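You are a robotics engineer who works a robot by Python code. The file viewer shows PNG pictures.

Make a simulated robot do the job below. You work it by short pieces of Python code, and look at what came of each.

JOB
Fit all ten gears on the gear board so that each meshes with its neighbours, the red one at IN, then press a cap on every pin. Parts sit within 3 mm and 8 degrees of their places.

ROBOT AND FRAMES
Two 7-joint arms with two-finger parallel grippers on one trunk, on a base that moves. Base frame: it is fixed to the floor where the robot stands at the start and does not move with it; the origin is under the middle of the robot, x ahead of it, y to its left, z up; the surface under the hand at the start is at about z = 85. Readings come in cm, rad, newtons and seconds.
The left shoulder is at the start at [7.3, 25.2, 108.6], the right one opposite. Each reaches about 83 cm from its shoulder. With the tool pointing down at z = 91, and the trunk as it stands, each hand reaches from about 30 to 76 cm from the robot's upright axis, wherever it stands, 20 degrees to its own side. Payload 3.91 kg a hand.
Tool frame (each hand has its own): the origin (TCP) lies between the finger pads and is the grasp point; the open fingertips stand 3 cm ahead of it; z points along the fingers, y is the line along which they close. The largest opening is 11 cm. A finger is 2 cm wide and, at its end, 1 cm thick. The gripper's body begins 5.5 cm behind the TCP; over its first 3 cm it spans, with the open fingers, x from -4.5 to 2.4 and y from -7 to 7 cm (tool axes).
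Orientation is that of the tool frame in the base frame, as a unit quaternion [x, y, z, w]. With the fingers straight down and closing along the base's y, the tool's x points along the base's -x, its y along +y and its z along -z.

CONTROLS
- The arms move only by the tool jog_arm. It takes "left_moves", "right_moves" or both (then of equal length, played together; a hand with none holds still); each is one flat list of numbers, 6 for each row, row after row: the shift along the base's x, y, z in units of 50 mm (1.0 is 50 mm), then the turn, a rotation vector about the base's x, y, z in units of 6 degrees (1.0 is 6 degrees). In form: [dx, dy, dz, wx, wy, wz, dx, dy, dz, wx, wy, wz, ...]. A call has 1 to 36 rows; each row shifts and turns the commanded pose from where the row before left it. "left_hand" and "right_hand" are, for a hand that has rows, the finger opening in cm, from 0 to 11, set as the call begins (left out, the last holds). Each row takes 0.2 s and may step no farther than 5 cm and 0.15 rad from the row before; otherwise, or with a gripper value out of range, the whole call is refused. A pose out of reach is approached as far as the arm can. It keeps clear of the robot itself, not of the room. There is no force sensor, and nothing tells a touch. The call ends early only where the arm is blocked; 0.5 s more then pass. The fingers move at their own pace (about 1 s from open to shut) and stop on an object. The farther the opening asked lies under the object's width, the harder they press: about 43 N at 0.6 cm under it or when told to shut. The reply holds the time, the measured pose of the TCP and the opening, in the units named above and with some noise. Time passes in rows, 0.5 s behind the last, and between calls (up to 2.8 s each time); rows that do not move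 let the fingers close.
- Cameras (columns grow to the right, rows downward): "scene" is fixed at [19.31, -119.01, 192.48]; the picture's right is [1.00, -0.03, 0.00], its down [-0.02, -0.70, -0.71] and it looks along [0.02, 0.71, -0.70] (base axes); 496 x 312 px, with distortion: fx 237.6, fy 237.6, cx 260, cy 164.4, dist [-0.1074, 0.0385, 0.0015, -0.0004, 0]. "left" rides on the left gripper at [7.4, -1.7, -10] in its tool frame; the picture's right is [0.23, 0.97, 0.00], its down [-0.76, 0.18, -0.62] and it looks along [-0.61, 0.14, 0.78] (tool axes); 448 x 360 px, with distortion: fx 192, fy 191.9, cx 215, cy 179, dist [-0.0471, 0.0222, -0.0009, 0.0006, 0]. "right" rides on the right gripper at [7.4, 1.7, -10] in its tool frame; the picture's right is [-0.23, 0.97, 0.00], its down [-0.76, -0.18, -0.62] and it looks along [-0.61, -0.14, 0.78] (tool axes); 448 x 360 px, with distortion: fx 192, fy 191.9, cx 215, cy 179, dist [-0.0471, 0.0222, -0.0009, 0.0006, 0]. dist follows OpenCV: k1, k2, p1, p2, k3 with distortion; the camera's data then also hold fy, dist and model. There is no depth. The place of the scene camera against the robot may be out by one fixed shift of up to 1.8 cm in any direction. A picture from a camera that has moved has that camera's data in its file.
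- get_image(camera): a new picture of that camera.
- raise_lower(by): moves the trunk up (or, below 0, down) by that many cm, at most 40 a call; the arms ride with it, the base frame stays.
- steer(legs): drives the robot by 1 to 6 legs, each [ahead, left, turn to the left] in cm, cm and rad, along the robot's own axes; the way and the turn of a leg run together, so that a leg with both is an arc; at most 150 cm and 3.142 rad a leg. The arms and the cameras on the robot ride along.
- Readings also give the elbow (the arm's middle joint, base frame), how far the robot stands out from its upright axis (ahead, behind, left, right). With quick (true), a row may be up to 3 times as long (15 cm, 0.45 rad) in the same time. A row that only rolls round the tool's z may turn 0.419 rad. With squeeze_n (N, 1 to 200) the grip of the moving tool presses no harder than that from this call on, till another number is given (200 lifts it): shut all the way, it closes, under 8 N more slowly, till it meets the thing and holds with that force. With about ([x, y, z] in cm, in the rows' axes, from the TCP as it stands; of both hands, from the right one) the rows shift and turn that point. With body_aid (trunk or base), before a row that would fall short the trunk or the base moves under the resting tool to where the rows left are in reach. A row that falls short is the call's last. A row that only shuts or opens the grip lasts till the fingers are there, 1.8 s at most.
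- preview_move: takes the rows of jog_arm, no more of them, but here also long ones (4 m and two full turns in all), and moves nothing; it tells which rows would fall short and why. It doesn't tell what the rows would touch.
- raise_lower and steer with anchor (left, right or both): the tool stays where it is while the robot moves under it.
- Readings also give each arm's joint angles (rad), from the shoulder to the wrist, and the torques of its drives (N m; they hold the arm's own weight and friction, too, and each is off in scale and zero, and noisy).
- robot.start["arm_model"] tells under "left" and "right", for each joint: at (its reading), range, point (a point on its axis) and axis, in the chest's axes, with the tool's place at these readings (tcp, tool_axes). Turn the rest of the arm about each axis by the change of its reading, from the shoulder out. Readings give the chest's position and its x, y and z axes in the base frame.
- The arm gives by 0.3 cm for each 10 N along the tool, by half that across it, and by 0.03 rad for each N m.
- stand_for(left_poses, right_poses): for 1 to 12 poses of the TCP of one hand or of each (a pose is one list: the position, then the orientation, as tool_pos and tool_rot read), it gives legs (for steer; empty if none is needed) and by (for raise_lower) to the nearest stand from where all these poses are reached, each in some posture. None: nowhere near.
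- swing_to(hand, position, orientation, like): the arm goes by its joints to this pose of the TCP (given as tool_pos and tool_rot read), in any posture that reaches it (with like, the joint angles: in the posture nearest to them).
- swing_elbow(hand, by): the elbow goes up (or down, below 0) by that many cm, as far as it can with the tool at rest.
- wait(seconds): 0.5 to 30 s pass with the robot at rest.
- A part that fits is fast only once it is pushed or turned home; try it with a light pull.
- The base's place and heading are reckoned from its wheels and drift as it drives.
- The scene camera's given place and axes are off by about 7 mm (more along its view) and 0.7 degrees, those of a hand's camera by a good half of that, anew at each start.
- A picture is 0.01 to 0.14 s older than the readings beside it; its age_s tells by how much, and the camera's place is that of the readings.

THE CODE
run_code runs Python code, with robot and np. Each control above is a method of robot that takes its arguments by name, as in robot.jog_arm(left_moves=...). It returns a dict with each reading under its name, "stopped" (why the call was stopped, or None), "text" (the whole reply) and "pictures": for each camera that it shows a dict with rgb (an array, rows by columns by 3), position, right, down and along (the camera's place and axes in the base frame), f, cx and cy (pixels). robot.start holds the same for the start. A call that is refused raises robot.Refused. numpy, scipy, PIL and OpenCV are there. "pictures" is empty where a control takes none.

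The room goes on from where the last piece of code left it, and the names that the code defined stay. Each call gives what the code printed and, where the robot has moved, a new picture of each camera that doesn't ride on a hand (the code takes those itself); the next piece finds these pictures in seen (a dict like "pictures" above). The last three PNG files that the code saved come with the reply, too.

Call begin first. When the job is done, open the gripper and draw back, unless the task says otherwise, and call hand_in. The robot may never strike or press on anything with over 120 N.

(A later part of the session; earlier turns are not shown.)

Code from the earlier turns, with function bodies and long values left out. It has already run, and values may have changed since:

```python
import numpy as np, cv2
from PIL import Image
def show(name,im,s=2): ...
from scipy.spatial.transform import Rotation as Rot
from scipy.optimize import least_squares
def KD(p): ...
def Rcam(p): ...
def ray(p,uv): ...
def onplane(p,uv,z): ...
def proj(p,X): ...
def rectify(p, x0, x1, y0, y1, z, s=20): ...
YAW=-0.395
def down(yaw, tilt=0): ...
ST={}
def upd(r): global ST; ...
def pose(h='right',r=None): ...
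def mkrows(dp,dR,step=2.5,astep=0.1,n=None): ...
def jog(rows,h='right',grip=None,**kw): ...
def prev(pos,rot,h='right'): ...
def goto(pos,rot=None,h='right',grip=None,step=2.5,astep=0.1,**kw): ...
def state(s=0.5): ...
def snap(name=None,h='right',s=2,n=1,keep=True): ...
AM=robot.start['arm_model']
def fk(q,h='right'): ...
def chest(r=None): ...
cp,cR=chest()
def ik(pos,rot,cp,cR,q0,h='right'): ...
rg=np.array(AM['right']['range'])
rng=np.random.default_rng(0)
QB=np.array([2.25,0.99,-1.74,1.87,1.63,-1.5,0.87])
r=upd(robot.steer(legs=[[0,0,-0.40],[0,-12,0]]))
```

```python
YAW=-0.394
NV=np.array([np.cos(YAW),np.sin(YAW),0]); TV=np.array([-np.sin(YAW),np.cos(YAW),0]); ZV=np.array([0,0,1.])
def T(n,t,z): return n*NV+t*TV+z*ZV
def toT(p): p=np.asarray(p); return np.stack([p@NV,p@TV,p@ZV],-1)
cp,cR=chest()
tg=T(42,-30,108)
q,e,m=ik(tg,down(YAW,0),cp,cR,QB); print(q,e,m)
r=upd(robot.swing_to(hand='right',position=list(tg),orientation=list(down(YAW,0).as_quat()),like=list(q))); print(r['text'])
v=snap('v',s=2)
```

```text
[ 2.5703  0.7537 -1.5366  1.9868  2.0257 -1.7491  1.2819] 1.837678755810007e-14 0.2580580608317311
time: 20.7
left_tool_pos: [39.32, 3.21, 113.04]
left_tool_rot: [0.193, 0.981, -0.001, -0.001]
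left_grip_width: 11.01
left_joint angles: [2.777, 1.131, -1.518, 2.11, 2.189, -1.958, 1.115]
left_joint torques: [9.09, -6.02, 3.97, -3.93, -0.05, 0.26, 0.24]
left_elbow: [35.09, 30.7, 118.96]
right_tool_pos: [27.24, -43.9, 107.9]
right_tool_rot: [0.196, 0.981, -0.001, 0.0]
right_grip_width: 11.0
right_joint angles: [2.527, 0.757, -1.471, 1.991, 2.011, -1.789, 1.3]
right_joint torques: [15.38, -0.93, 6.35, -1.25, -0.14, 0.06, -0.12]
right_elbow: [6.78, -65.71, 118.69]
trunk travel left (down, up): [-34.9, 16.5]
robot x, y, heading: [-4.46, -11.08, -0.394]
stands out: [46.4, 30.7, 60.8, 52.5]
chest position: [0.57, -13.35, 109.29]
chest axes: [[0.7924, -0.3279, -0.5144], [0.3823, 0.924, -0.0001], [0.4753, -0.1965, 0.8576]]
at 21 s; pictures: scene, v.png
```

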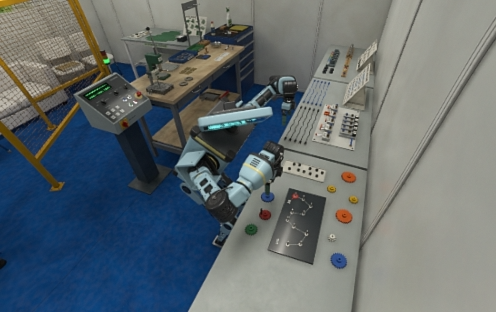

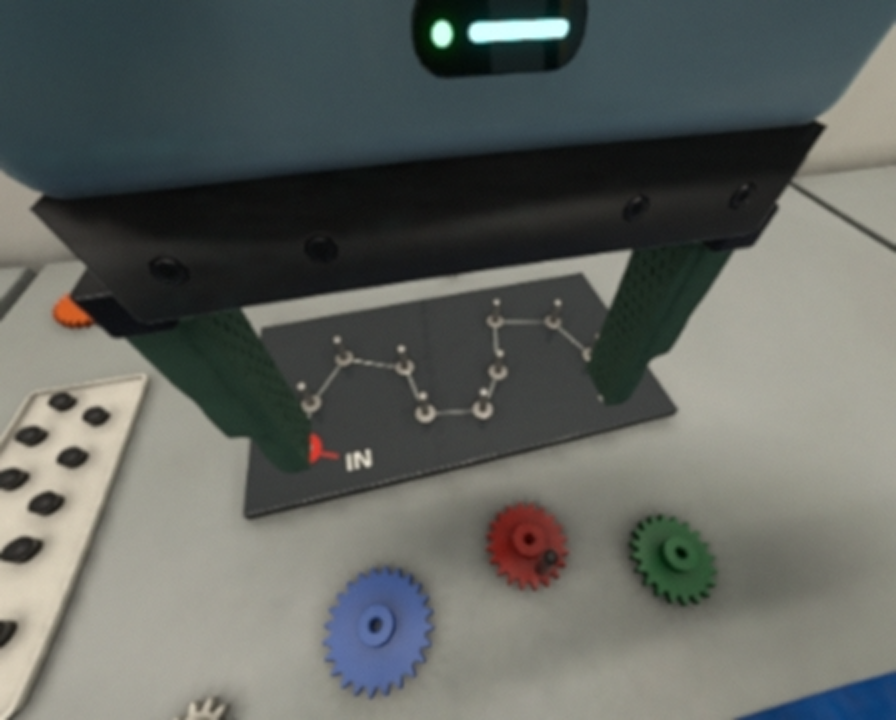

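```python
def reach_ok(pos,rot,h='right'):
    t=prev(pos,rot,h)
    return t.startswith('every row'),t
def look(pos,rot,name=None,s=2,h='right',grip=None):
    ok,t=reach_ok(pos,rot,h)
    if not ok:
        print('skip',toT(pos).round(1),t[:150]); return None
    goto(pos,rot,h,grip=grip); state(0.6)
    return snap(name,h,s)
CAL=[]
for n,t,z,yw,tl in [(50,-30,103,0,0),(56,-22,99,0,0),(56,-32,98,0,0),(57,-42,98,0,0),(60,-42,99,0.7,0),(58,-32,99,0.8,0),(56,-22,99,0.9,0),(56,-24,100,1.5,0),(57,-36,100,1.5,0),
                    (56,-32,103,0,0.3),(52,-25,99,0,0.4),(54,-38,99,0,0.4),(56,-40,99,-0.8,0),(56,-25,99,-0.8,0),(56,-28,100,-1.5,0),(58,-38,100,-1.5,0),(55,-32,100,0,-0.3)]:
    p=look(T(n,t,z),down(YAW+yw,tl))
    if p is not None: CAL.append(p)
def sheet(name,ims,cols=4,s=1):
    ims=[cv2.resize(np.ascontiguousarray(i),None,fx=s,fy=s,interpolation=cv2.INTER_CUBIC) for i in ims]
    H=max(i.shape[0] for i in ims); W=max(i.shape[1] for i in ims)
    rows=(len(ims)+cols-1)//cols
    o=np.zeros((rows*H,cols*W,3),np.uint8)
    for k,i in enumerate(ims): o[k//cols*H:k//cols*H+i.shape[0],k%cols*W:k%cols*W+i.shape[1]]=i
    Image.fromarray(o).save(name+'.png')
sheet('cal',[p['rgb'][:230][::-1,::-1] for p in CAL],4)
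print(ST['text'])
```

```text
goto err [ 0.1039 -0.2719 -0.16  ] [-0.0008 -0.0039  0.0004]
goto err [0.185  0.2343 0.21  ] [-0.0016  0.0024 -0.0016]
goto err [-0.2903 -0.0451  0.32  ] [-0.0059 -0.0009 -0.0033]
goto err [ 0.0187 -0.0765  0.31  ] [ 0.0036 -0.0031  0.0015]
time: 61.9
left_tool_pos: [39.32, 3.21, 113.0]
left_tool_rot: [0.193, 0.981, -0.001, -0.001]
left_grip_width: 11.01
left_joint angles: [2.772, 1.134, -1.529, 2.117, 2.183, -1.951, 1.112]
left_joint torques: [9.73, -5.76, 4.8, -4.44, 0.07, 0.19, 0.22]
left_elbow: [35.16, 30.81, 118.81]
right_tool_pos: [38.48, -50.83, 99.98]
right_tool_rot: [0.193, 0.969, -0.026, 0.149]
right_grip_width: 11.0
right_joint angles: [2.531, 0.747, -1.827, 1.855, 1.609, -1.374, 1.094]
right_joint torques: [17.86, -1.98, 7.26, -0.82, -0.4, 0.23, -0.05]
right_elbow: [7.33, -65.54, 118.66]
trunk travel left (down, up): [-35.0, 16.4]
robot x, y, heading: [-4.45, -11.08, -0.394]
stands out: [57.4, 30.6, 60.8, 52.9]
chest position: [0.53, -13.33, 109.7]
chest axes: [[0.7943, -0.3286, -0.511], [0.3823, 0.9241, 0.0], [0.4722, -0.1954, 0.8596]]
at 62 s; pictures: scene, cal.png
```

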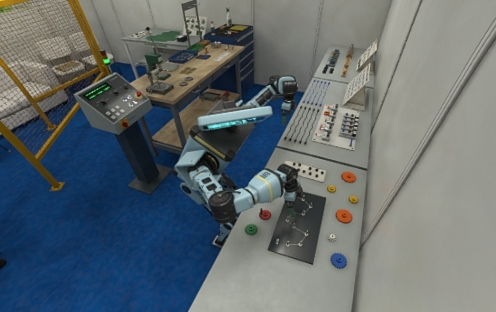

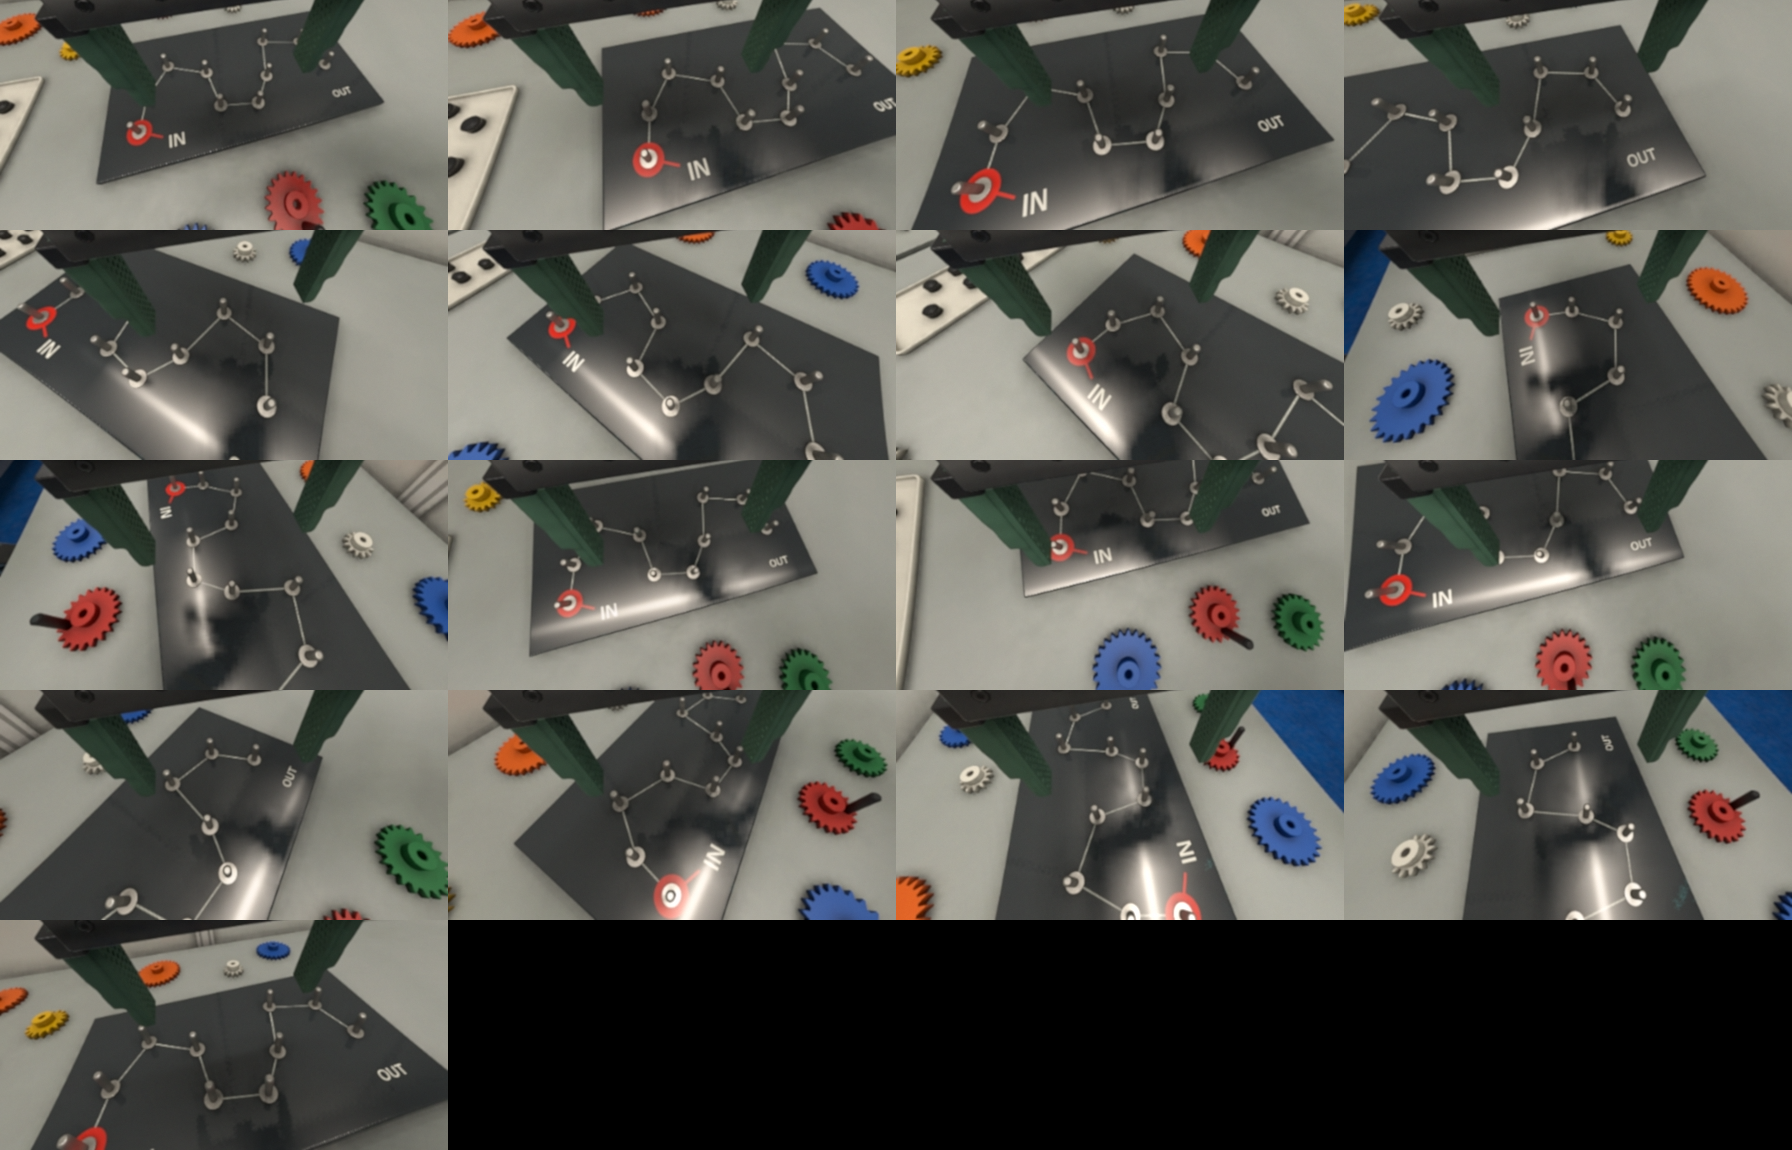

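```python
show('a',CAL[-1]['rgb'][:230][::-1,::-1],4)
show('b',CAL[2]['rgb'][:230][::-1,::-1],4)
show('c',CAL[8]['rgb'][:230][::-1,::-1],4)
```

```text
at 62 s; pictures: a.png, b.png, c.png
```

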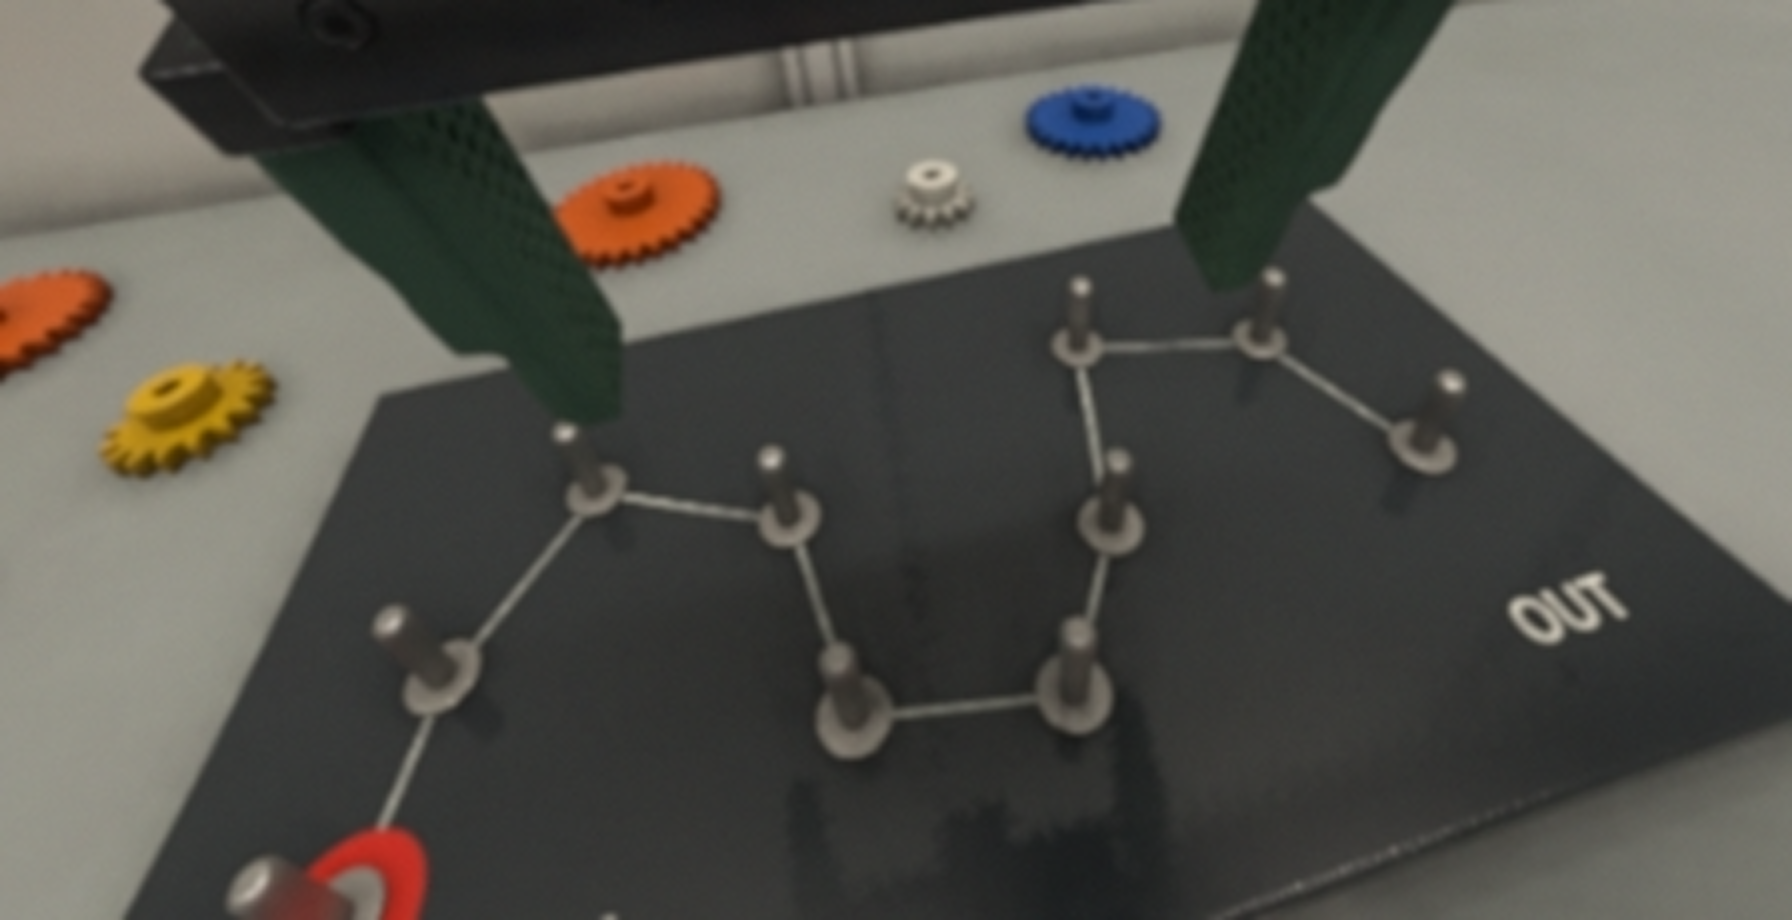

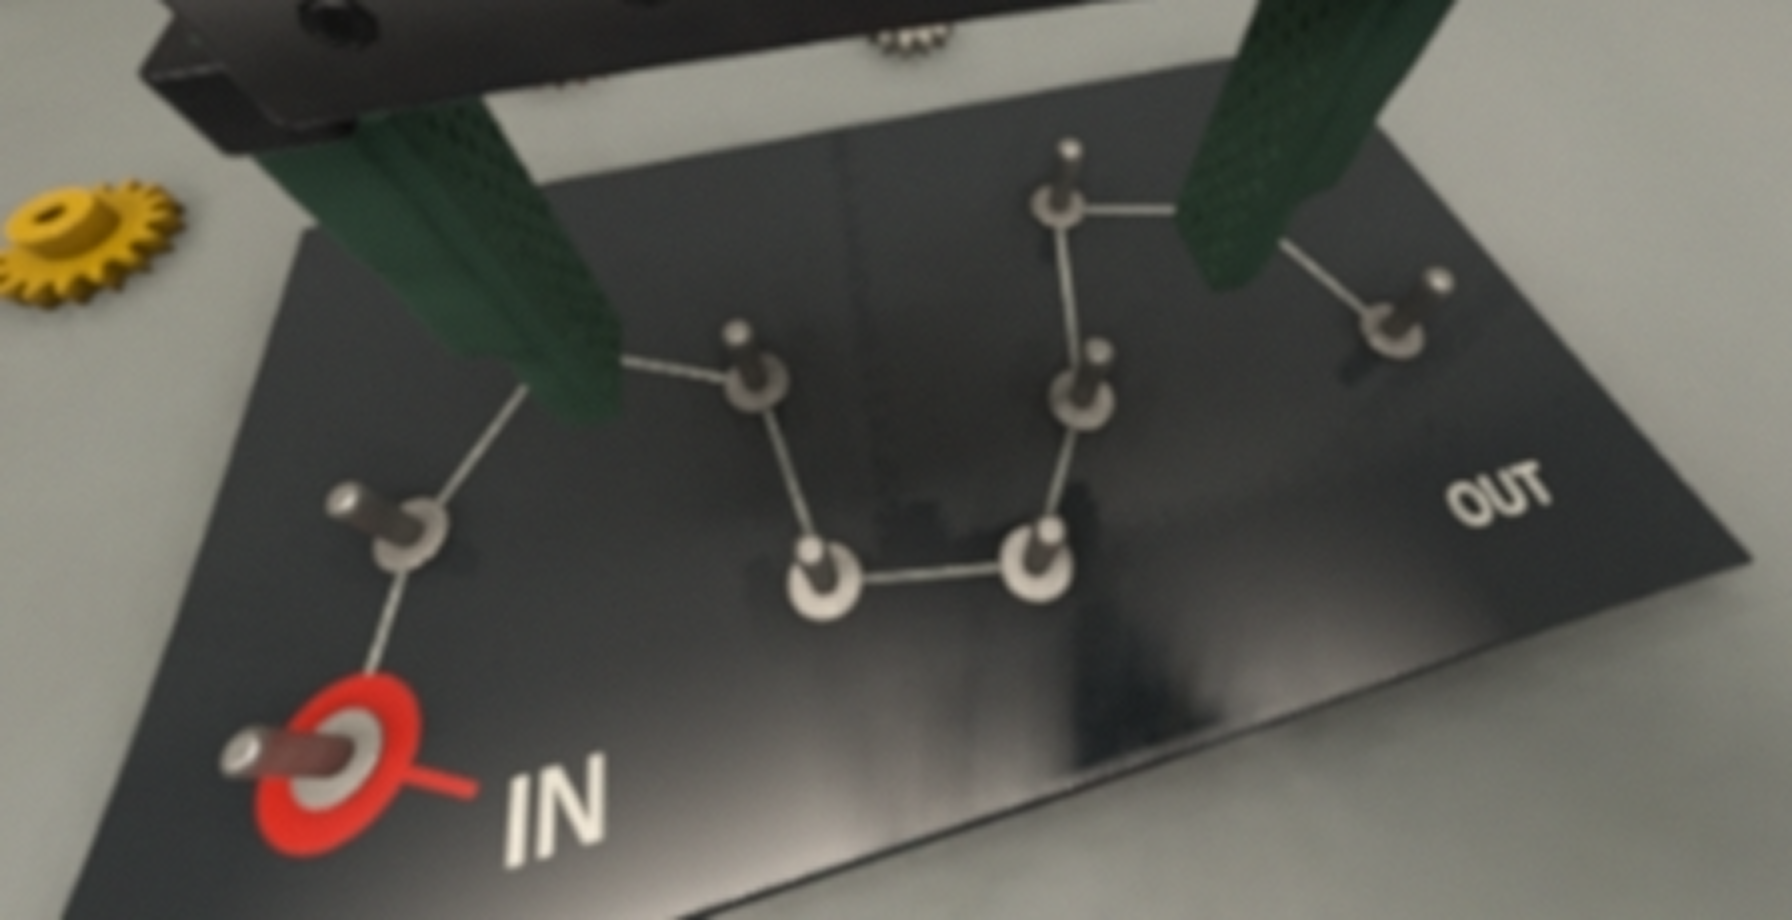

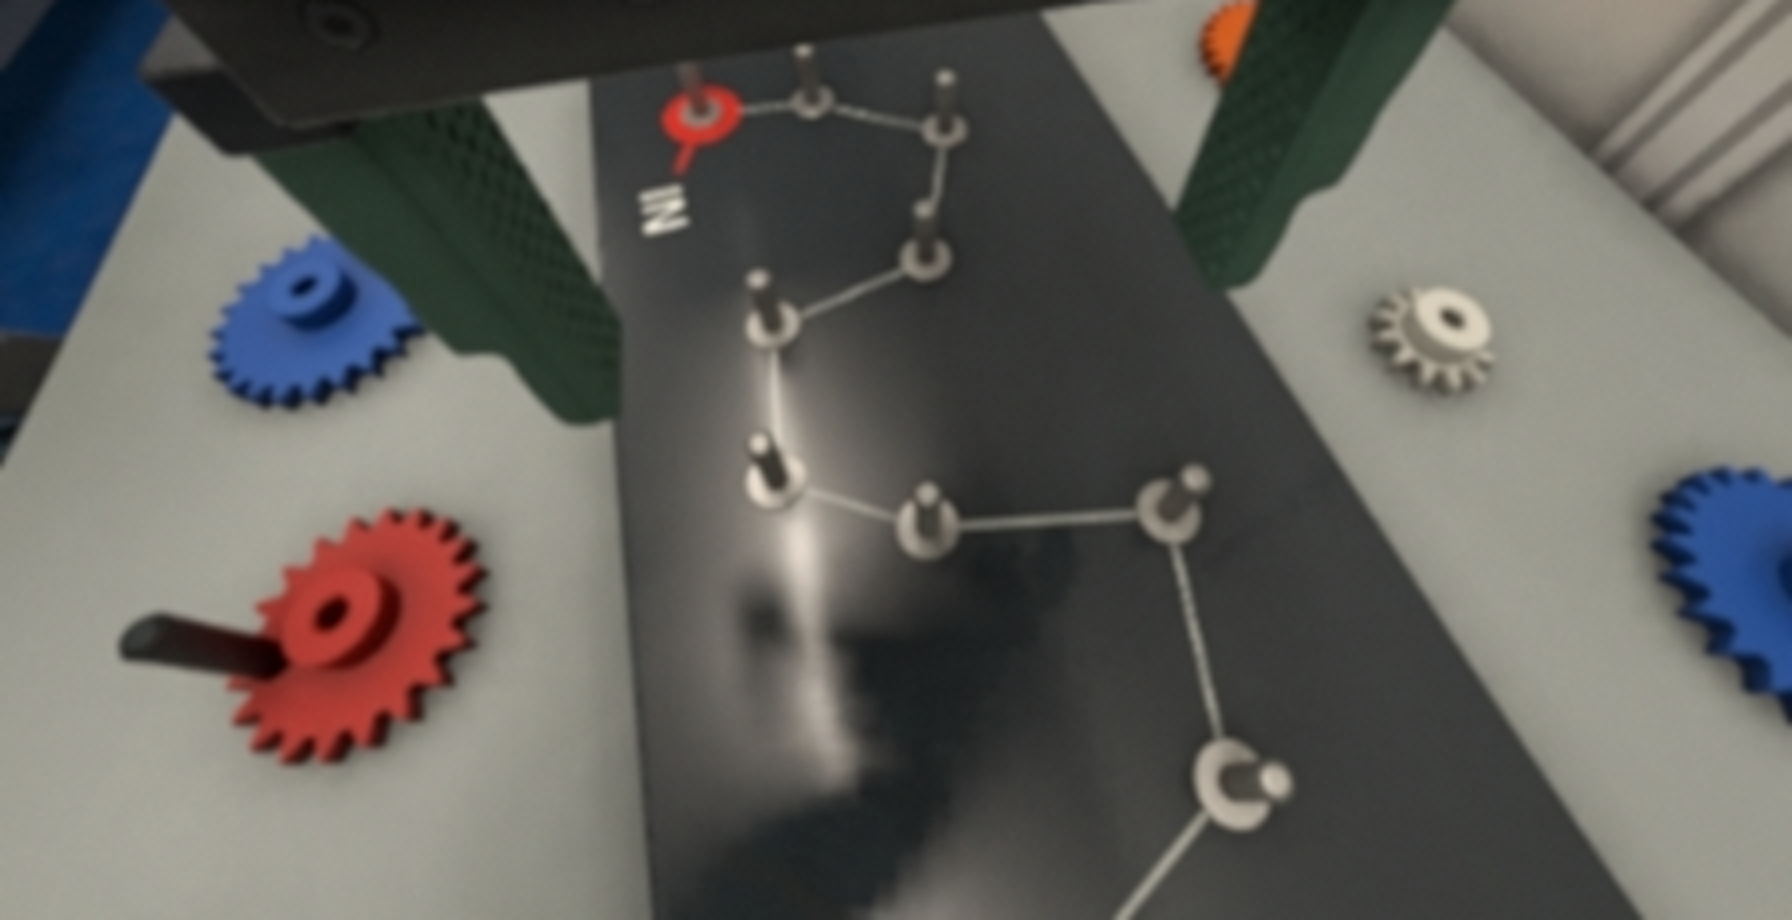

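```python
def unflip(uv,s=4,H=230):
    uv=np.asarray(uv,float); return np.stack([447-((uv[...,0]+.5)/s-.5),H-1-((uv[...,1]+.5)/s-.5)],-1)
def tri(ps,uvs):
    A=np.zeros((3,3)); b=np.zeros(3)
    for p,uv in zip(ps,uvs):
        d=ray(p,uv)[0]; M=np.eye(3)-np.outer(d,d); A+=M; b+=M@p['position']
    return np.linalg.solve(A,b)
ba=[None,(442,676),(596,490),(789,517),(854,716),(1075,693),(1112,523),(1077,345),(1259,338),(1423,447)]
bb=[(337,760),(410,535),None,(757,381),(824,580),(1036,565),(1082,398),(1057,205),None,(1393,330)]
bc=[(702,112),(813,101),(943,129),(925,258),(772,324),(775,484),(927,526),(1169,511),(1232,785),None]
ta=[(254,887),(390,622),(566,434),(770,459),(836,660),(1077,633),(1118,462),(1080,287),(1273,277),(1451,383)]
tb=[(240,752),(343,500),None,(737,332),(810,550),(1050,530),(1098,352),(1070,149),None,(1438,280)]
tc=[None,(803,50),(946,78),(925,209),(758,280),(759,443),(927,494),(1195,479),(1274,780),None]
vs=[CAL[-1],CAL[2],CAL[8]]
def tris(*L):
    o=[]
    for i in range(10):
        k=[j for j in range(3) if L[j][i] is not None]
        o.append(tri([vs[j] for j in k],[unflip(L[j][i]) for j in k]))
    return np.array(o)
B0=tris(ba,bb,bc); T0=tris(ta,tb,tc)
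np.set_printoptions(precision=2)
print(np.c_[toT(B0),toT(T0)])
print(np.linalg.norm(np.diff(B0[:,:2],axis=0),axis=1))
print(np.linalg.norm(np.diff(T0[:,:2],axis=0),axis=1))
```

```text
[[ 52.37 -17.57  86.51  52.47 -17.62  89.56]
 [ 57.19 -18.45  86.7   57.13 -18.51  89.71]
 [ 62.11 -21.9   86.8   62.19 -21.84  89.56]
 [ 59.55 -27.92  86.72  59.56 -27.89  89.63]
 [ 53.61 -29.08  86.74  53.63 -29.07  89.61]
 [ 52.78 -34.52  86.53  52.81 -34.46  89.64]
 [ 56.83 -37.18  86.71  56.84 -37.15  89.59]
 [ 63.98 -38.89  86.58  63.96 -38.9   89.49]
 [ 62.33 -45.41  86.61  62.35 -45.38  89.54]
 [ 56.77 -47.62  86.55  56.79 -47.58  89.47]]
[4.9  6.01 6.54 6.05 5.51 4.85 7.35 6.73 5.99]
[4.74 6.06 6.6  6.05 5.44 4.85 7.33 6.68 5.98]
at 62 s; pictures: none, as the robot has not moved
```

```python
from scipy.ndimage import map_coordinates, gaussian_filter
MOUNT={'right':np.zeros(6),'left':np.zeros(6)}   # in camera axes: translation (cm), rotation (rad)
def cam(p,m=None):
    if m is None: m=MOUNT[p['h']]
    Rc=Rcam(p); q=dict(p)
    q['position']=np.array(p['position'])+Rc@m[:3]
    R2=Rc@Rot.from_rotvec(m[3:6]).as_matrix()
    q['right'],q['down'],q['along']=R2.T
    return q
# mask of the gripper when open (unflipped picture)
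def polymask(polys,s=4,H=230,dil=3):
    M=np.zeros((360,448),np.uint8)
    for pl in polys: cv2.fillPoly(M,[np.round(unflip(pl,s,H)).astype(np.int32)],1)
    M[229:]=1
    return cv2.dilate(M,np.ones((2*dil+1,2*dil+1),np.uint8))
GM=polymask([[(160,0),(140,75),(230,155),(255,155),(455,352),(500,357),(565,422),(622,422),(624,325),(485,95),(1130,0)],[(1255,0),(1175,218),(1212,290),(1250,285),(1310,195),(1340,185),(1455,0)]])
def gray(p):
    if 'g' not in p: p['g']=np.asarray(p['rgb']).astype(float).mean(2)
    return p['g']
def samp(g,uv):
    return map_coordinates(g,[uv[...,1],uv[...,0]],order=3,mode='nearest')
def edgefind(g,uv,nrm,w=2.5,sign=-1,thr=6):
    s=np.arange(-w-1,w+1.01,0.25)
    prof=samp(g,uv[:,None,:]+nrm[:,None,:]*s[None,:,None])
    d=(prof[:,4:]-prof[:,:-4]); d=d*sign if sign else np.abs(d); sc=s[2:-2]
    k=d.argmax(1); ok=(k>1)&(k<len(sc)-2); k=np.clip(k,2,len(sc)-3); i=np.arange(len(k))
    a,b,c=d[i,k-2],d[i,k],d[i,k+2]
    off=sc[k]+0.5*np.clip(0.5*(a-c)/(a-2*b+c-1e-9),-1,1)
    return uv+nrm*off[:,None], ok&(b>thr), b
def segd(P,a,b):
    ab=b-a; t=np.clip(((P-a)@ab)/(ab@ab+1e-9),0,1); return np.linalg.norm(P-a-t[:,None]*ab,axis=1)
def inimg(uv,M=None):
    ok=(uv[:,0]>4)&(uv[:,0]<443)&(uv[:,1]>4)&(uv[:,1]<355)
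    if M is not None: ok&=M[np.clip(uv[:,1].round().astype(int),0,359),np.clip(uv[:,0].round().astype(int),0,447)]==0
    return ok
def circ(c,r,ang): return np.c_[c[0]+r*np.cos(ang),c[1]+r*np.sin(ang),np.full(len(ang),c[2])]
def washer_obs(p,q,PIN,zw,zt,rw,w=2.5,pins=range(10),M=GM):
    O=[]; ang=np.arange(0,2*np.pi,np.pi/14)
    for i in pins:
        c=np.r_[PIN[i],zw]
        if (c-q['position'])@q['along']<5: continue
        uv=proj(q,circ(c,rw,ang)); tg=proj(q,circ(c,rw,ang+.01))-uv
        nr=np.c_[tg[:,1],-tg[:,0]]; nr/=np.linalg.norm(nr,axis=1,keepdims=True)
        c2=proj(q,c)[0]; nr*=np.sign(((uv-c2)*nr).sum(1))[:,None]
        pxcm=q['f']/((c-q['position'])@q['along'])
        ok=inimg(uv,M)&(segd(uv,c2,proj(q,np.r_[PIN[i],zt])[0])>0.42*pxcm+2.0)
        for j in (i-1,i+1):
            if 0<=j<10:
                a=np.arctan2(*(PIN[j]-PIN[i])[::-1]); ok&=np.abs(np.angle(np.exp(1j*(ang-a))))>0.45
        if i==0: g=np.asarray(p['rgb'])[...,1].astype(float)
        else: g=gray(p)
        e,o2,st=edgefind(g,uv,nr,w); ok&=o2
        for k in np.where(ok)[0]: O.append((i,ang[k],*e[k],*nr[k]))
    return np.array(O).reshape(-1,6)
def tip_obs(p,q,PIN,zt,pins=range(10),M=GM,w=3):
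    O=[]; g=gaussian_filter(gray(p),0.8)
    for i in pins:
        c=np.r_[PIN[i],zt]
        if (c-q['position'])@q['along']<5: continue
        uv=proj(q,c); b=proj(q,np.r_[PIN[i],zt-3])
        pxcm=q['f']/((c-q['position'])@q['along'])
        if not inimg(uv,M)[0] or np.linalg.norm(uv-b)<1.1*pxcm: continue
        s=np.arange(-w,w+.01,0.2); G=np.stack(np.meshgrid(s,s),-1)+uv[0]
        v=samp(g,G); k=np.unravel_index(v.argmax(),v.shape)
        if min(k)<2 or max(k)>len(s)-3: continue
        O.append((i,*G[k]))
    return np.array(O).reshape(-1,3)
PIN=(B0[:,:2]+T0[:,:2])/2; zw,zt,rw=86.63,89.57,0.8; m=np.zeros(6)
for it in range(4):
    W=[washer_obs(p,cam(p,m),PIN,zw,zt,rw,3 if it<2 else 2) for p in CAL]
    TP=[tip_obs(p,cam(p,m),PIN,zt) for p in CAL]
    def res(x,split=False):
        m=x[:6]; zw,zt,rw,bl=x[6:10]; P=x[10:30].reshape(10,2); tl=x[30:32]; o=[];o2=[]
        dz=(P-P.mean(0))@tl
        for p,w,tp in zip(CAL,W,TP):
            q=cam(p,m); i=w[:,0].astype(int)
            X=np.c_[P[i,0]+rw*np.cos(w[:,1]),P[i,1]+rw*np.sin(w[:,1]),zw+dz[i]]
            o.append(((proj(q,X)-w[:,2:4])*w[:,4:6]).sum(1)+bl)
            i=tp[:,0].astype(int)
            o2.append((proj(q,np.c_[P[i],zt+dz[i]])-tp[:,1:]).ravel())
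        if split: return o,o2
        return np.concatenate(o+o2)
    s=least_squares(res,np.r_[m,zw,zt,rw,0,PIN.ravel(),0,0],loss='soft_l1',f_scale=0.3)
    x=s.x; m=x[:6]; zw,zt,rw=x[6:9]; PIN=x[10:30].reshape(10,2)
    o,o2=res(x,True)
    print(m.round(4).tolist(),x[6:10].round(3).tolist(),x[30:].round(4).tolist(),'rms',np.median(np.abs(np.concatenate(o))),np.median(np.abs(np.concatenate(o2))))
print([round(np.sqrt(np.mean(a**2)),2) for a in o]); 
for a in o2: print(a.reshape(-1,2).mean(0),end=' ')
print(toT(np.c_[PIN,np.zeros(10)])[:,:2]); print(np.linalg.norm(np.diff(PIN,axis=0),axis=1).round(3).tolist())
```

```text
[-0.1922, 0.0127, 0.2084, 0.0051, 0.002, -0.0013] [86.578, 89.461, 0.844, 0.549] [-0.0057, 0.0047] rms 0.32269577657083115 0.3553104212231517
[-0.1982, 0.0007, 0.1936, 0.0044, 0.0019, -0.0014] [86.597, 89.468, 0.882, 0.315] [-0.003, 0.0044] rms 0.3055810983793939 0.36612082347279795
[-0.2096, 0.0011, 0.1866, 0.0043, 0.0023, -0.001] [86.591, 89.467, 0.883, 0.306] [-0.0039, 0.0046] rms 0.30461619249509064 0.3489391092969214
[-0.2086, 0.0017, 0.1872, 0.0044, 0.0023, -0.0011] [86.59, 89.467, 0.882, 0.316] [-0.0036, 0.0046] rms 0.3022558521879664 0.3644672205712638
[np.float64(0.32), np.float64(0.37), np.float64(0.39), np.float64(0.83), np.float64(0.4), np.float64(0.47), np.float64(0.74), np.float64(0.38), np.float64(0.57), np.float64(0.47), np.float64(0.23), np.float64(0.33), np.float64(0.29), np.float64(0.29), np.float64(0.48), np.float64(0.75), np.float64(0.44)]
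[-0.23 -0.53] [0.25 0.4 ] [0.29 0.34] [-0.85 -0.51] [-0.11  0.7 ] [-0.67  0.43] [ 0.09 -1.11] [-0.63 -0.24] [0.1 0.2] [-0.03 -0.52] [0.06 0.08] [1.33 0.06] [ 0.86 -0.33] [0.24 0.17] [-0.24 -0.42] [0.4  0.39] [ 0.81 -0.23] [[ 52.43 -17.91]
 [ 57.18 -18.63]
 [ 62.2  -21.95]
 [ 59.57 -28.01]
 [ 53.66 -29.19]
 [ 52.86 -34.56]
 [ 56.87 -37.23]
 [ 63.92 -38.93]
 [ 62.33 -45.36]
 [ 56.72 -47.54]]
[4.807, 6.015, 6.609, 6.018, 5.428, 4.815, 7.252, 6.625, 6.015]
at 62 s; pictures: none, as the robot has not moved
```

```python
NVW=len(CAL); DV=np.zeros((NVW,6))
def camd(p,m,d):
    q=cam(p,m); tp=p['tool'][0]; Rd=Rot.from_rotvec(d[3:]).as_matrix()
    q['position']=tp+Rd@(q['position']-tp)+d[:3]
    for k in('right','down','along'): q[k]=Rd@q[k]
    return q
for it in range(2):
    W=[washer_obs(p,camd(p,m,d),PIN,zw,zt,rw,2) for p,d in zip(CAL,DV)]
    TP=[tip_obs(p,camd(p,m,d),PIN,zt,w=2) for p,d in zip(CAL,DV)]
    def res(x,split=False):
        m=x[:6]; zw,zt,rw,bl=x[6:10]; P=x[10:30].reshape(10,2); D=x[30:].reshape(-1,6); o=[];o2=[]
        for p,w,tp,d in zip(CAL,W,TP,D):
            q=camd(p,m,d); i=w[:,0].astype(int)
            X=np.c_[P[i,0]+rw*np.cos(w[:,1]),P[i,1]+rw*np.sin(w[:,1]),zw+0*i]
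            o.append(((proj(q,X)-w[:,2:4])*w[:,4:6]).sum(1)+bl)
            i=tp[:,0].astype(int)
            o2.append(0.7*(proj(q,np.c_[P[i],zt+0*i])-tp[:,1:]).ravel())
        if split: return o,o2
        return np.concatenate(o+o2+[(D[:,:3]/0.07*0.25).ravel(),(D[:,3:]/0.003*0.25).ravel()])
    s=least_squares(res,np.r_[m,zw,zt,rw,0.3,PIN.ravel(),DV.ravel()],loss='soft_l1',f_scale=0.4,x_scale='jac',max_nfev=15)
    x=s.x; m=x[:6]; zw,zt,rw=x[6:9]; PIN=x[10:30].reshape(10,2); DV=x[30:].reshape(-1,6)
    o,o2=res(x,True)
    print(m.round(4).tolist(),x[6:10].round(3).tolist(),'rms',np.median(np.abs(np.concatenate(o))),np.median(np.abs(np.concatenate(o2))))
np.set_printoptions(precision=2)
print(np.c_[toT(np.array([p['tool'][0] for p in CAL])),toT(DV[:,:3])*10,toT(DV[:,3:])*1000])
print(toT(np.c_[PIN,np.zeros(10)])[:,:2]); print(np.linalg.norm(np.diff(PIN,axis=0),axis=1).round(3).tolist())
```

```text
[-0.1328, -0.1625, 0.2152, -0.0009, -0.0007, -0.0017] [86.526, 89.388, 0.866, 0.45] rms 0.09563596894133847 0.12813749623188073
[-0.1289, -0.1671, 0.2088, -0.0013, -0.0009, -0.0016] [86.533, 89.388, 0.871, 0.418] rms 0.09499862847921625 0.14006082626625016
[[ 50.02 -29.91 103.09  -0.4   -0.13  -0.02   0.57   2.74   0.14]
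 [ 55.8  -21.8   99.16   0.63  -0.26   0.2    1.72  -0.79  -0.31]
 [ 55.92 -32.26  97.77   0.52  -0.18  -0.44  -0.13  -0.4    0.45]
 [ 57.08 -42.13  98.24   0.14  -0.49  -1.36  -1.09   2.01   0.14]
 [ 60.24 -41.84  98.67   0.22  -0.12   0.93   0.38  -0.49  -0.6 ]
 [ 57.95 -32.07  99.28   0.28  -0.74   1.04   0.48  -0.26  -0.55]
 [ 55.91 -21.92  98.9   -0.13  -0.47  -0.94   0.75   3.3   -0.41]
 [ 56.   -24.02  99.88  -0.01   0.27  -0.71  -4.34  -4.69  -0.49]
 [ 57.08 -36.04 100.18  -0.51   0.29  -0.85   2.61  -1.55  -0.27]
 [ 55.88 -32.12 103.05  -0.77   0.5   -0.52  -0.98  -0.45   0.11]
 [ 51.98 -24.97  98.7    0.09   0.21   0.07  -0.04  -1.44   0.04]
 [ 54.13 -37.96  99.17   0.33   0.43   0.55  -0.3   -0.2   -0.9 ]
 [ 55.68 -39.87  98.96   0.01   0.7    0.42  -2.94  -1.48   0.56]
 [ 56.06 -25.06  99.14   0.01  -0.37   0.55   1.85   0.41   1.53]
 [ 56.01 -27.98 100.06  -0.48   1.02   0.24  -1.76  -1.64   0.44]
 [ 58.19 -37.85  99.85   0.31  -0.97   0.18  -0.35   0.55  -0.78]
 [ 55.04 -32.16  99.98  -0.26   0.38   0.22   0.34   2.32   1.58]]
[[ 52.46 -17.9 ]
 [ 57.2  -18.63]
 [ 62.22 -21.96]
 [ 59.57 -28.03]
 [ 53.68 -29.21]
 [ 52.88 -34.56]
 [ 56.87 -37.23]
 [ 63.89 -38.93]
 [ 62.32 -45.37]
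 [ 56.73 -47.55]]
[4.8, 6.019, 6.62, 6.007, 5.41, 4.806, 7.222, 6.621, 6.005]
at 62 s; pictures: none, as the robot has not moved
```

```python
MOUNT['right']=m.copy(); PIN0=PIN.copy(); ZW,ZT,RW=zw,zt,rw
print(toT(np.array([[24.07,-47.88,0],[25.85,-35.77,0],[27.27,-23.91,0],[16.5,-56.5,0]])))
GV=[]
for n,t,z,yw,tl in [(44,-35,97,0,0),(42,-35,97,0,0.3),(41,-35,96,0.9,0),(42,-45,94,0,0),(42,-23,93,0,0),(40,-12,93,0,0),(44,-25,94,1.0,0)]:
    p=look(T(n,t,z),down(YAW+yw,tl))
    if p is not None: GV.append(p)
sheet('gv',[p['rgb'][:230][::-1,::-1] for p in GV],2,2)
```

```text
[[ 40.61 -34.97   0.  ]
 [ 37.6  -23.11   0.  ]
 [ 34.36 -11.61   0.  ]
 [ 36.93 -45.84   0.  ]]
at 79 s; pictures: scene, gv.png
```

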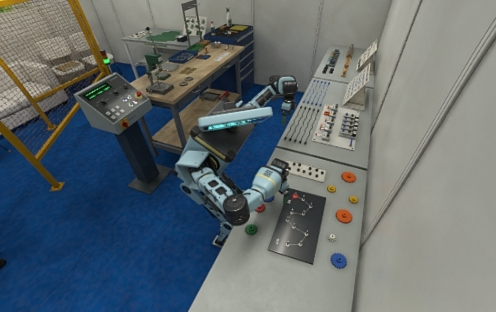

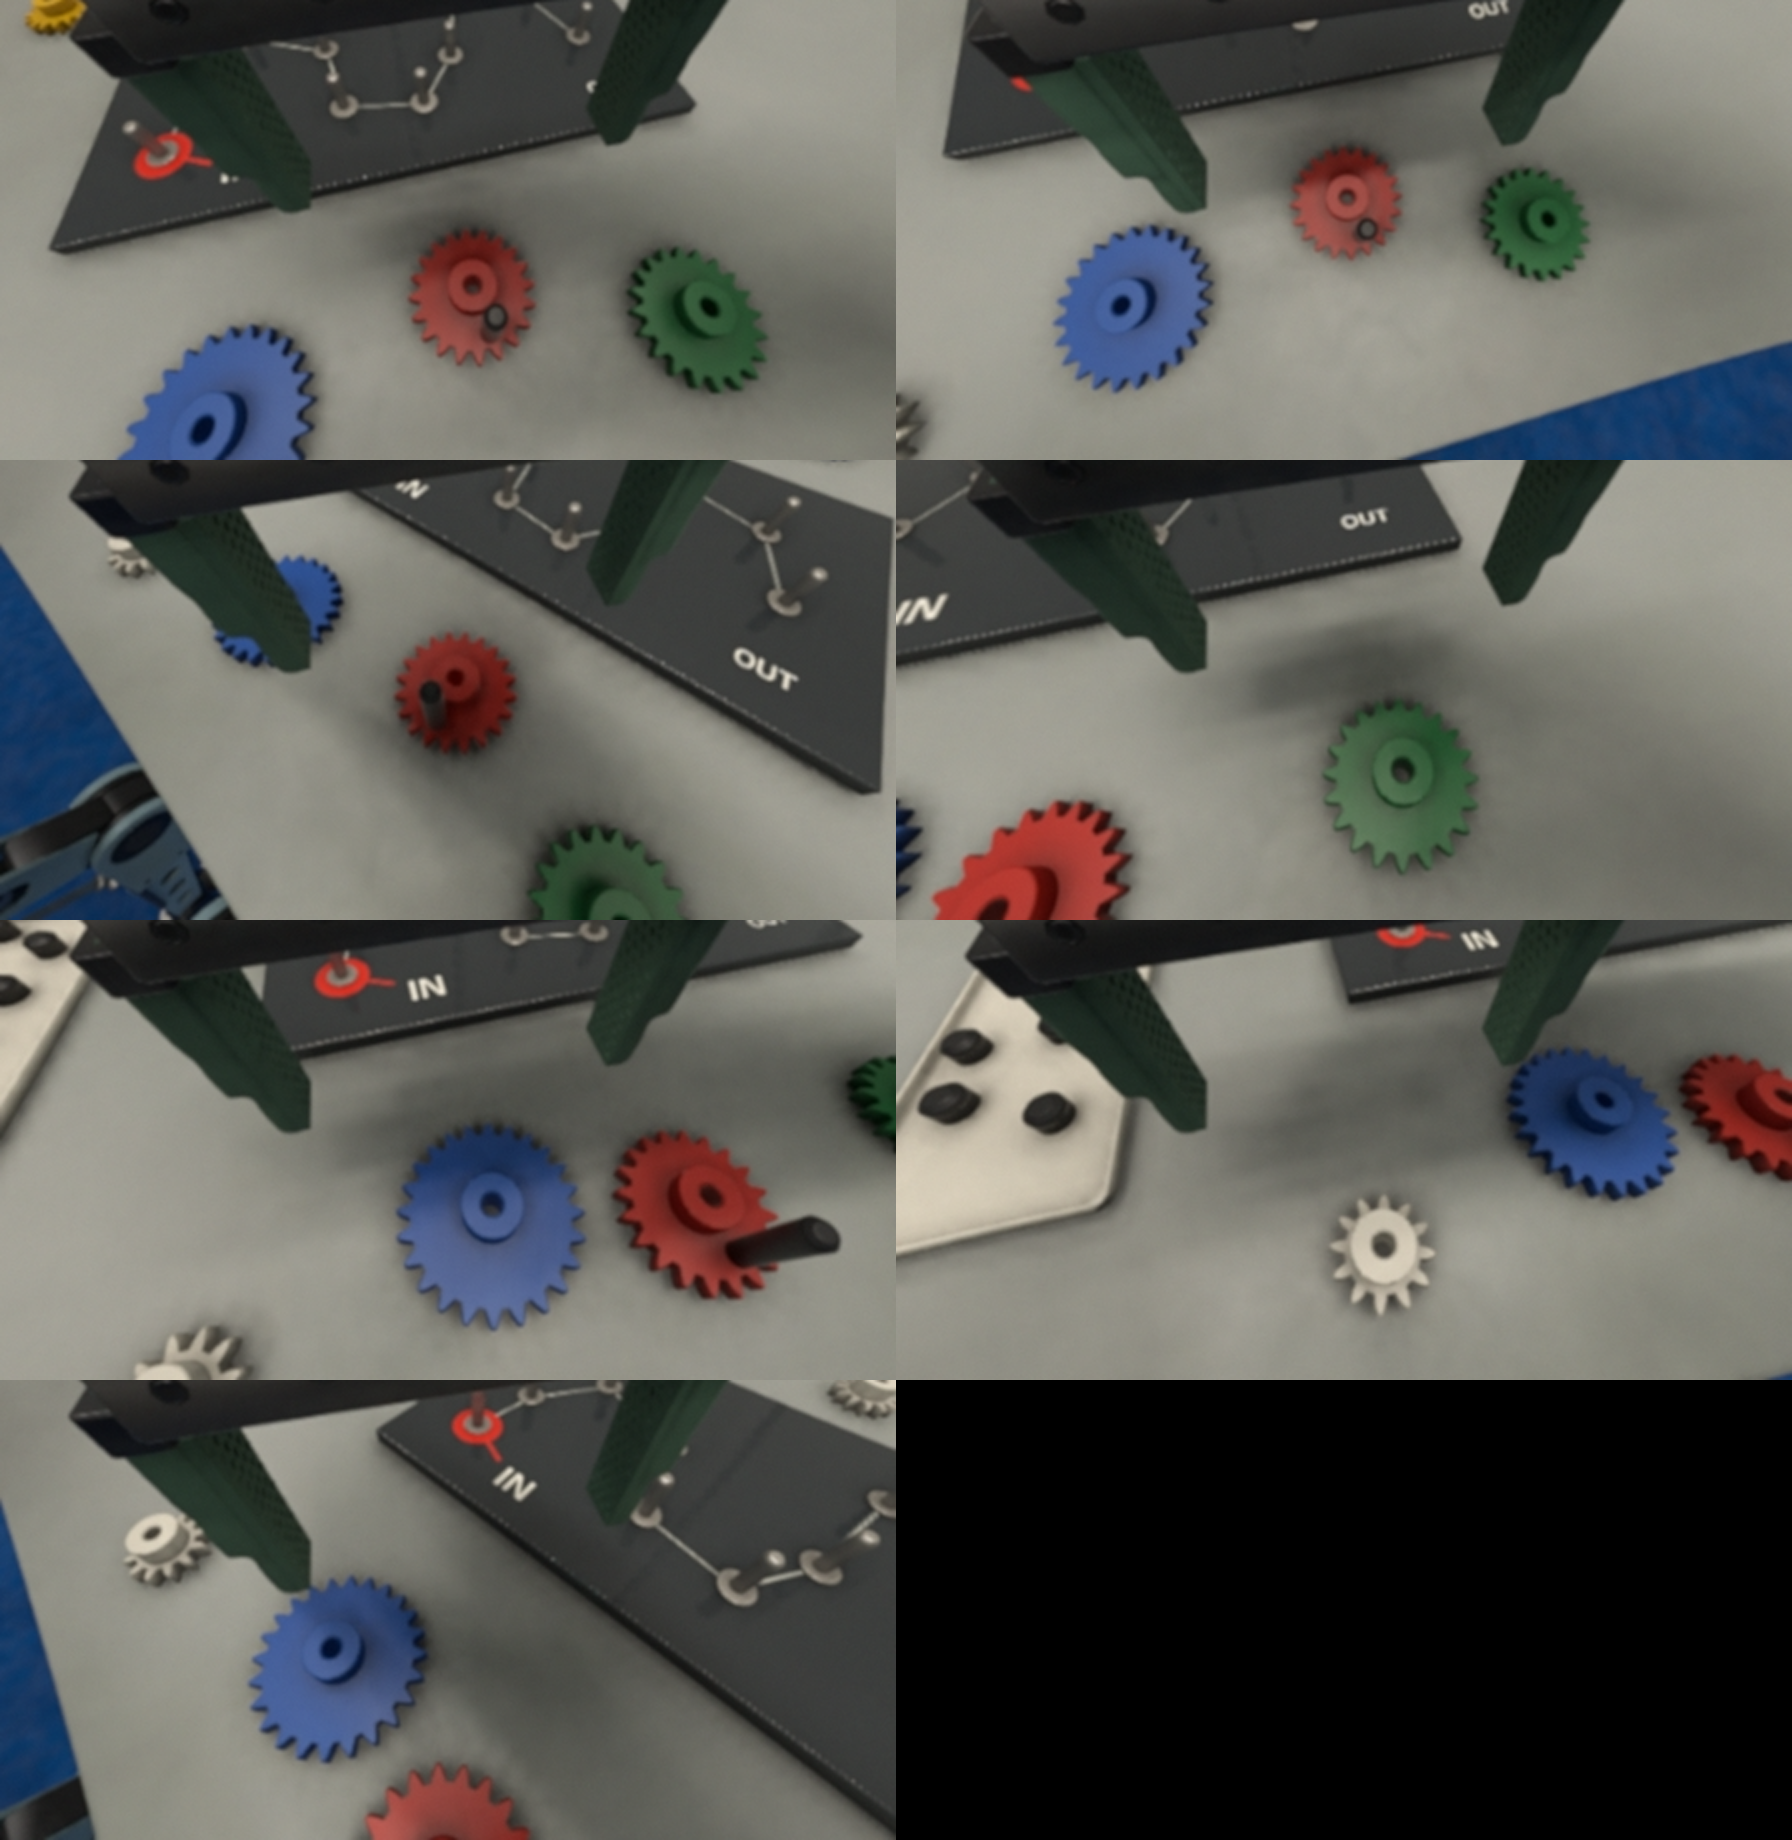

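```python
def sh(k,u,v): return unflip((u-(k%2)*896,v-(k//2)*460),2)
def tr(L):
    ps=[cam(GV[k]) for k,_,_ in L]; uv=[sh(*l) for l in L]
    X=tri(ps,uv); print(toT(X),[round(float(np.linalg.norm(proj(p,X)-u)),1) for p,u in zip(ps,uv)]); return X
Hred=tr([(0,472,285),(1,1347,197),(2,455,677),(4,711,1195)])
Hgr=tr([(0,709,307),(1,1547,218),(3,1402,769)])
Hbl=tr([(0,201,429),(1,1121,305),(4,492,1204),(5,1603,1099),(6,331,1647)])
Hwh=tr([(5,1384,1244),(6,152,1532)])
Ccr=tr([(0,496,317),(1,1367,230),(2,430,691),(4,826,1234)])
c1=tr([(0,50,246),(1,944,153),(5,1349,996),(6,377,1432)])
c1b=tr([(0,62,253),(1,951,159),(5,1352,1003),(6,380,1440)])
c2=tr([(0,695,103),(2,881,787),(3,1461,541),(4,861,936)])
def topview(q,c,z,half=5,s=40):
    a=np.arange(-half,half,1/s)+0.5/s
    X=np.array([c[0],c[1],0])-a[:,None,None]*NV-a[None,:,None]*TV; X[...,2]=z
    uv=proj(q,X.reshape(-1,3)).reshape(len(a),len(a),2).astype(np.float32)
    return cv2.remap(np.asarray(q['rgb']),uv[...,0],uv[...,1],cv2.INTER_CUBIC)
sheet('a',[topview(cam(GV[k]),H,85.8,4.5,50) for k,H in[(0,Hred),(2,Hred),(4,Hred),(3,Hgr),(4,Hbl),(6,Hbl),(5,Hwh),(6,Hwh)]],4)
sheet('b',[topview(cam(GV[k]),H,H[2],2,100) for k,H in[(0,Hred),(2,Hred),(4,Hred),(3,Hgr),(4,Hbl),(6,Hbl),(5,Hwh),(6,Hwh)]],4)
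```

```text
[ 39.86 -34.62  84.82] [13.5, 9.8, 13.8, 40.7]
[ 37.05 -45.7   87.01] [1.7, 1.4, 0.4]
[ 37.83 -23.22  87.18] [1.4, 1.0, 1.2, 1.4, 1.6]
[ 34.62 -11.94  87.28] [0.4, 0.3]
[ 37.54 -35.03  88.78] [18.0, 12.9, 17.4, 59.3]
[ 47.68 -13.33  86.13] [0.7, 0.2, 0.3, 0.3]
[ 47.5  -13.48  85.62] [0.7, 2.2, 0.0, 1.3]
[ 48.56 -53.02  86.34] [0.8, 3.7, 2.0, 0.3]
at 79 s; pictures: a.png, b.png
```

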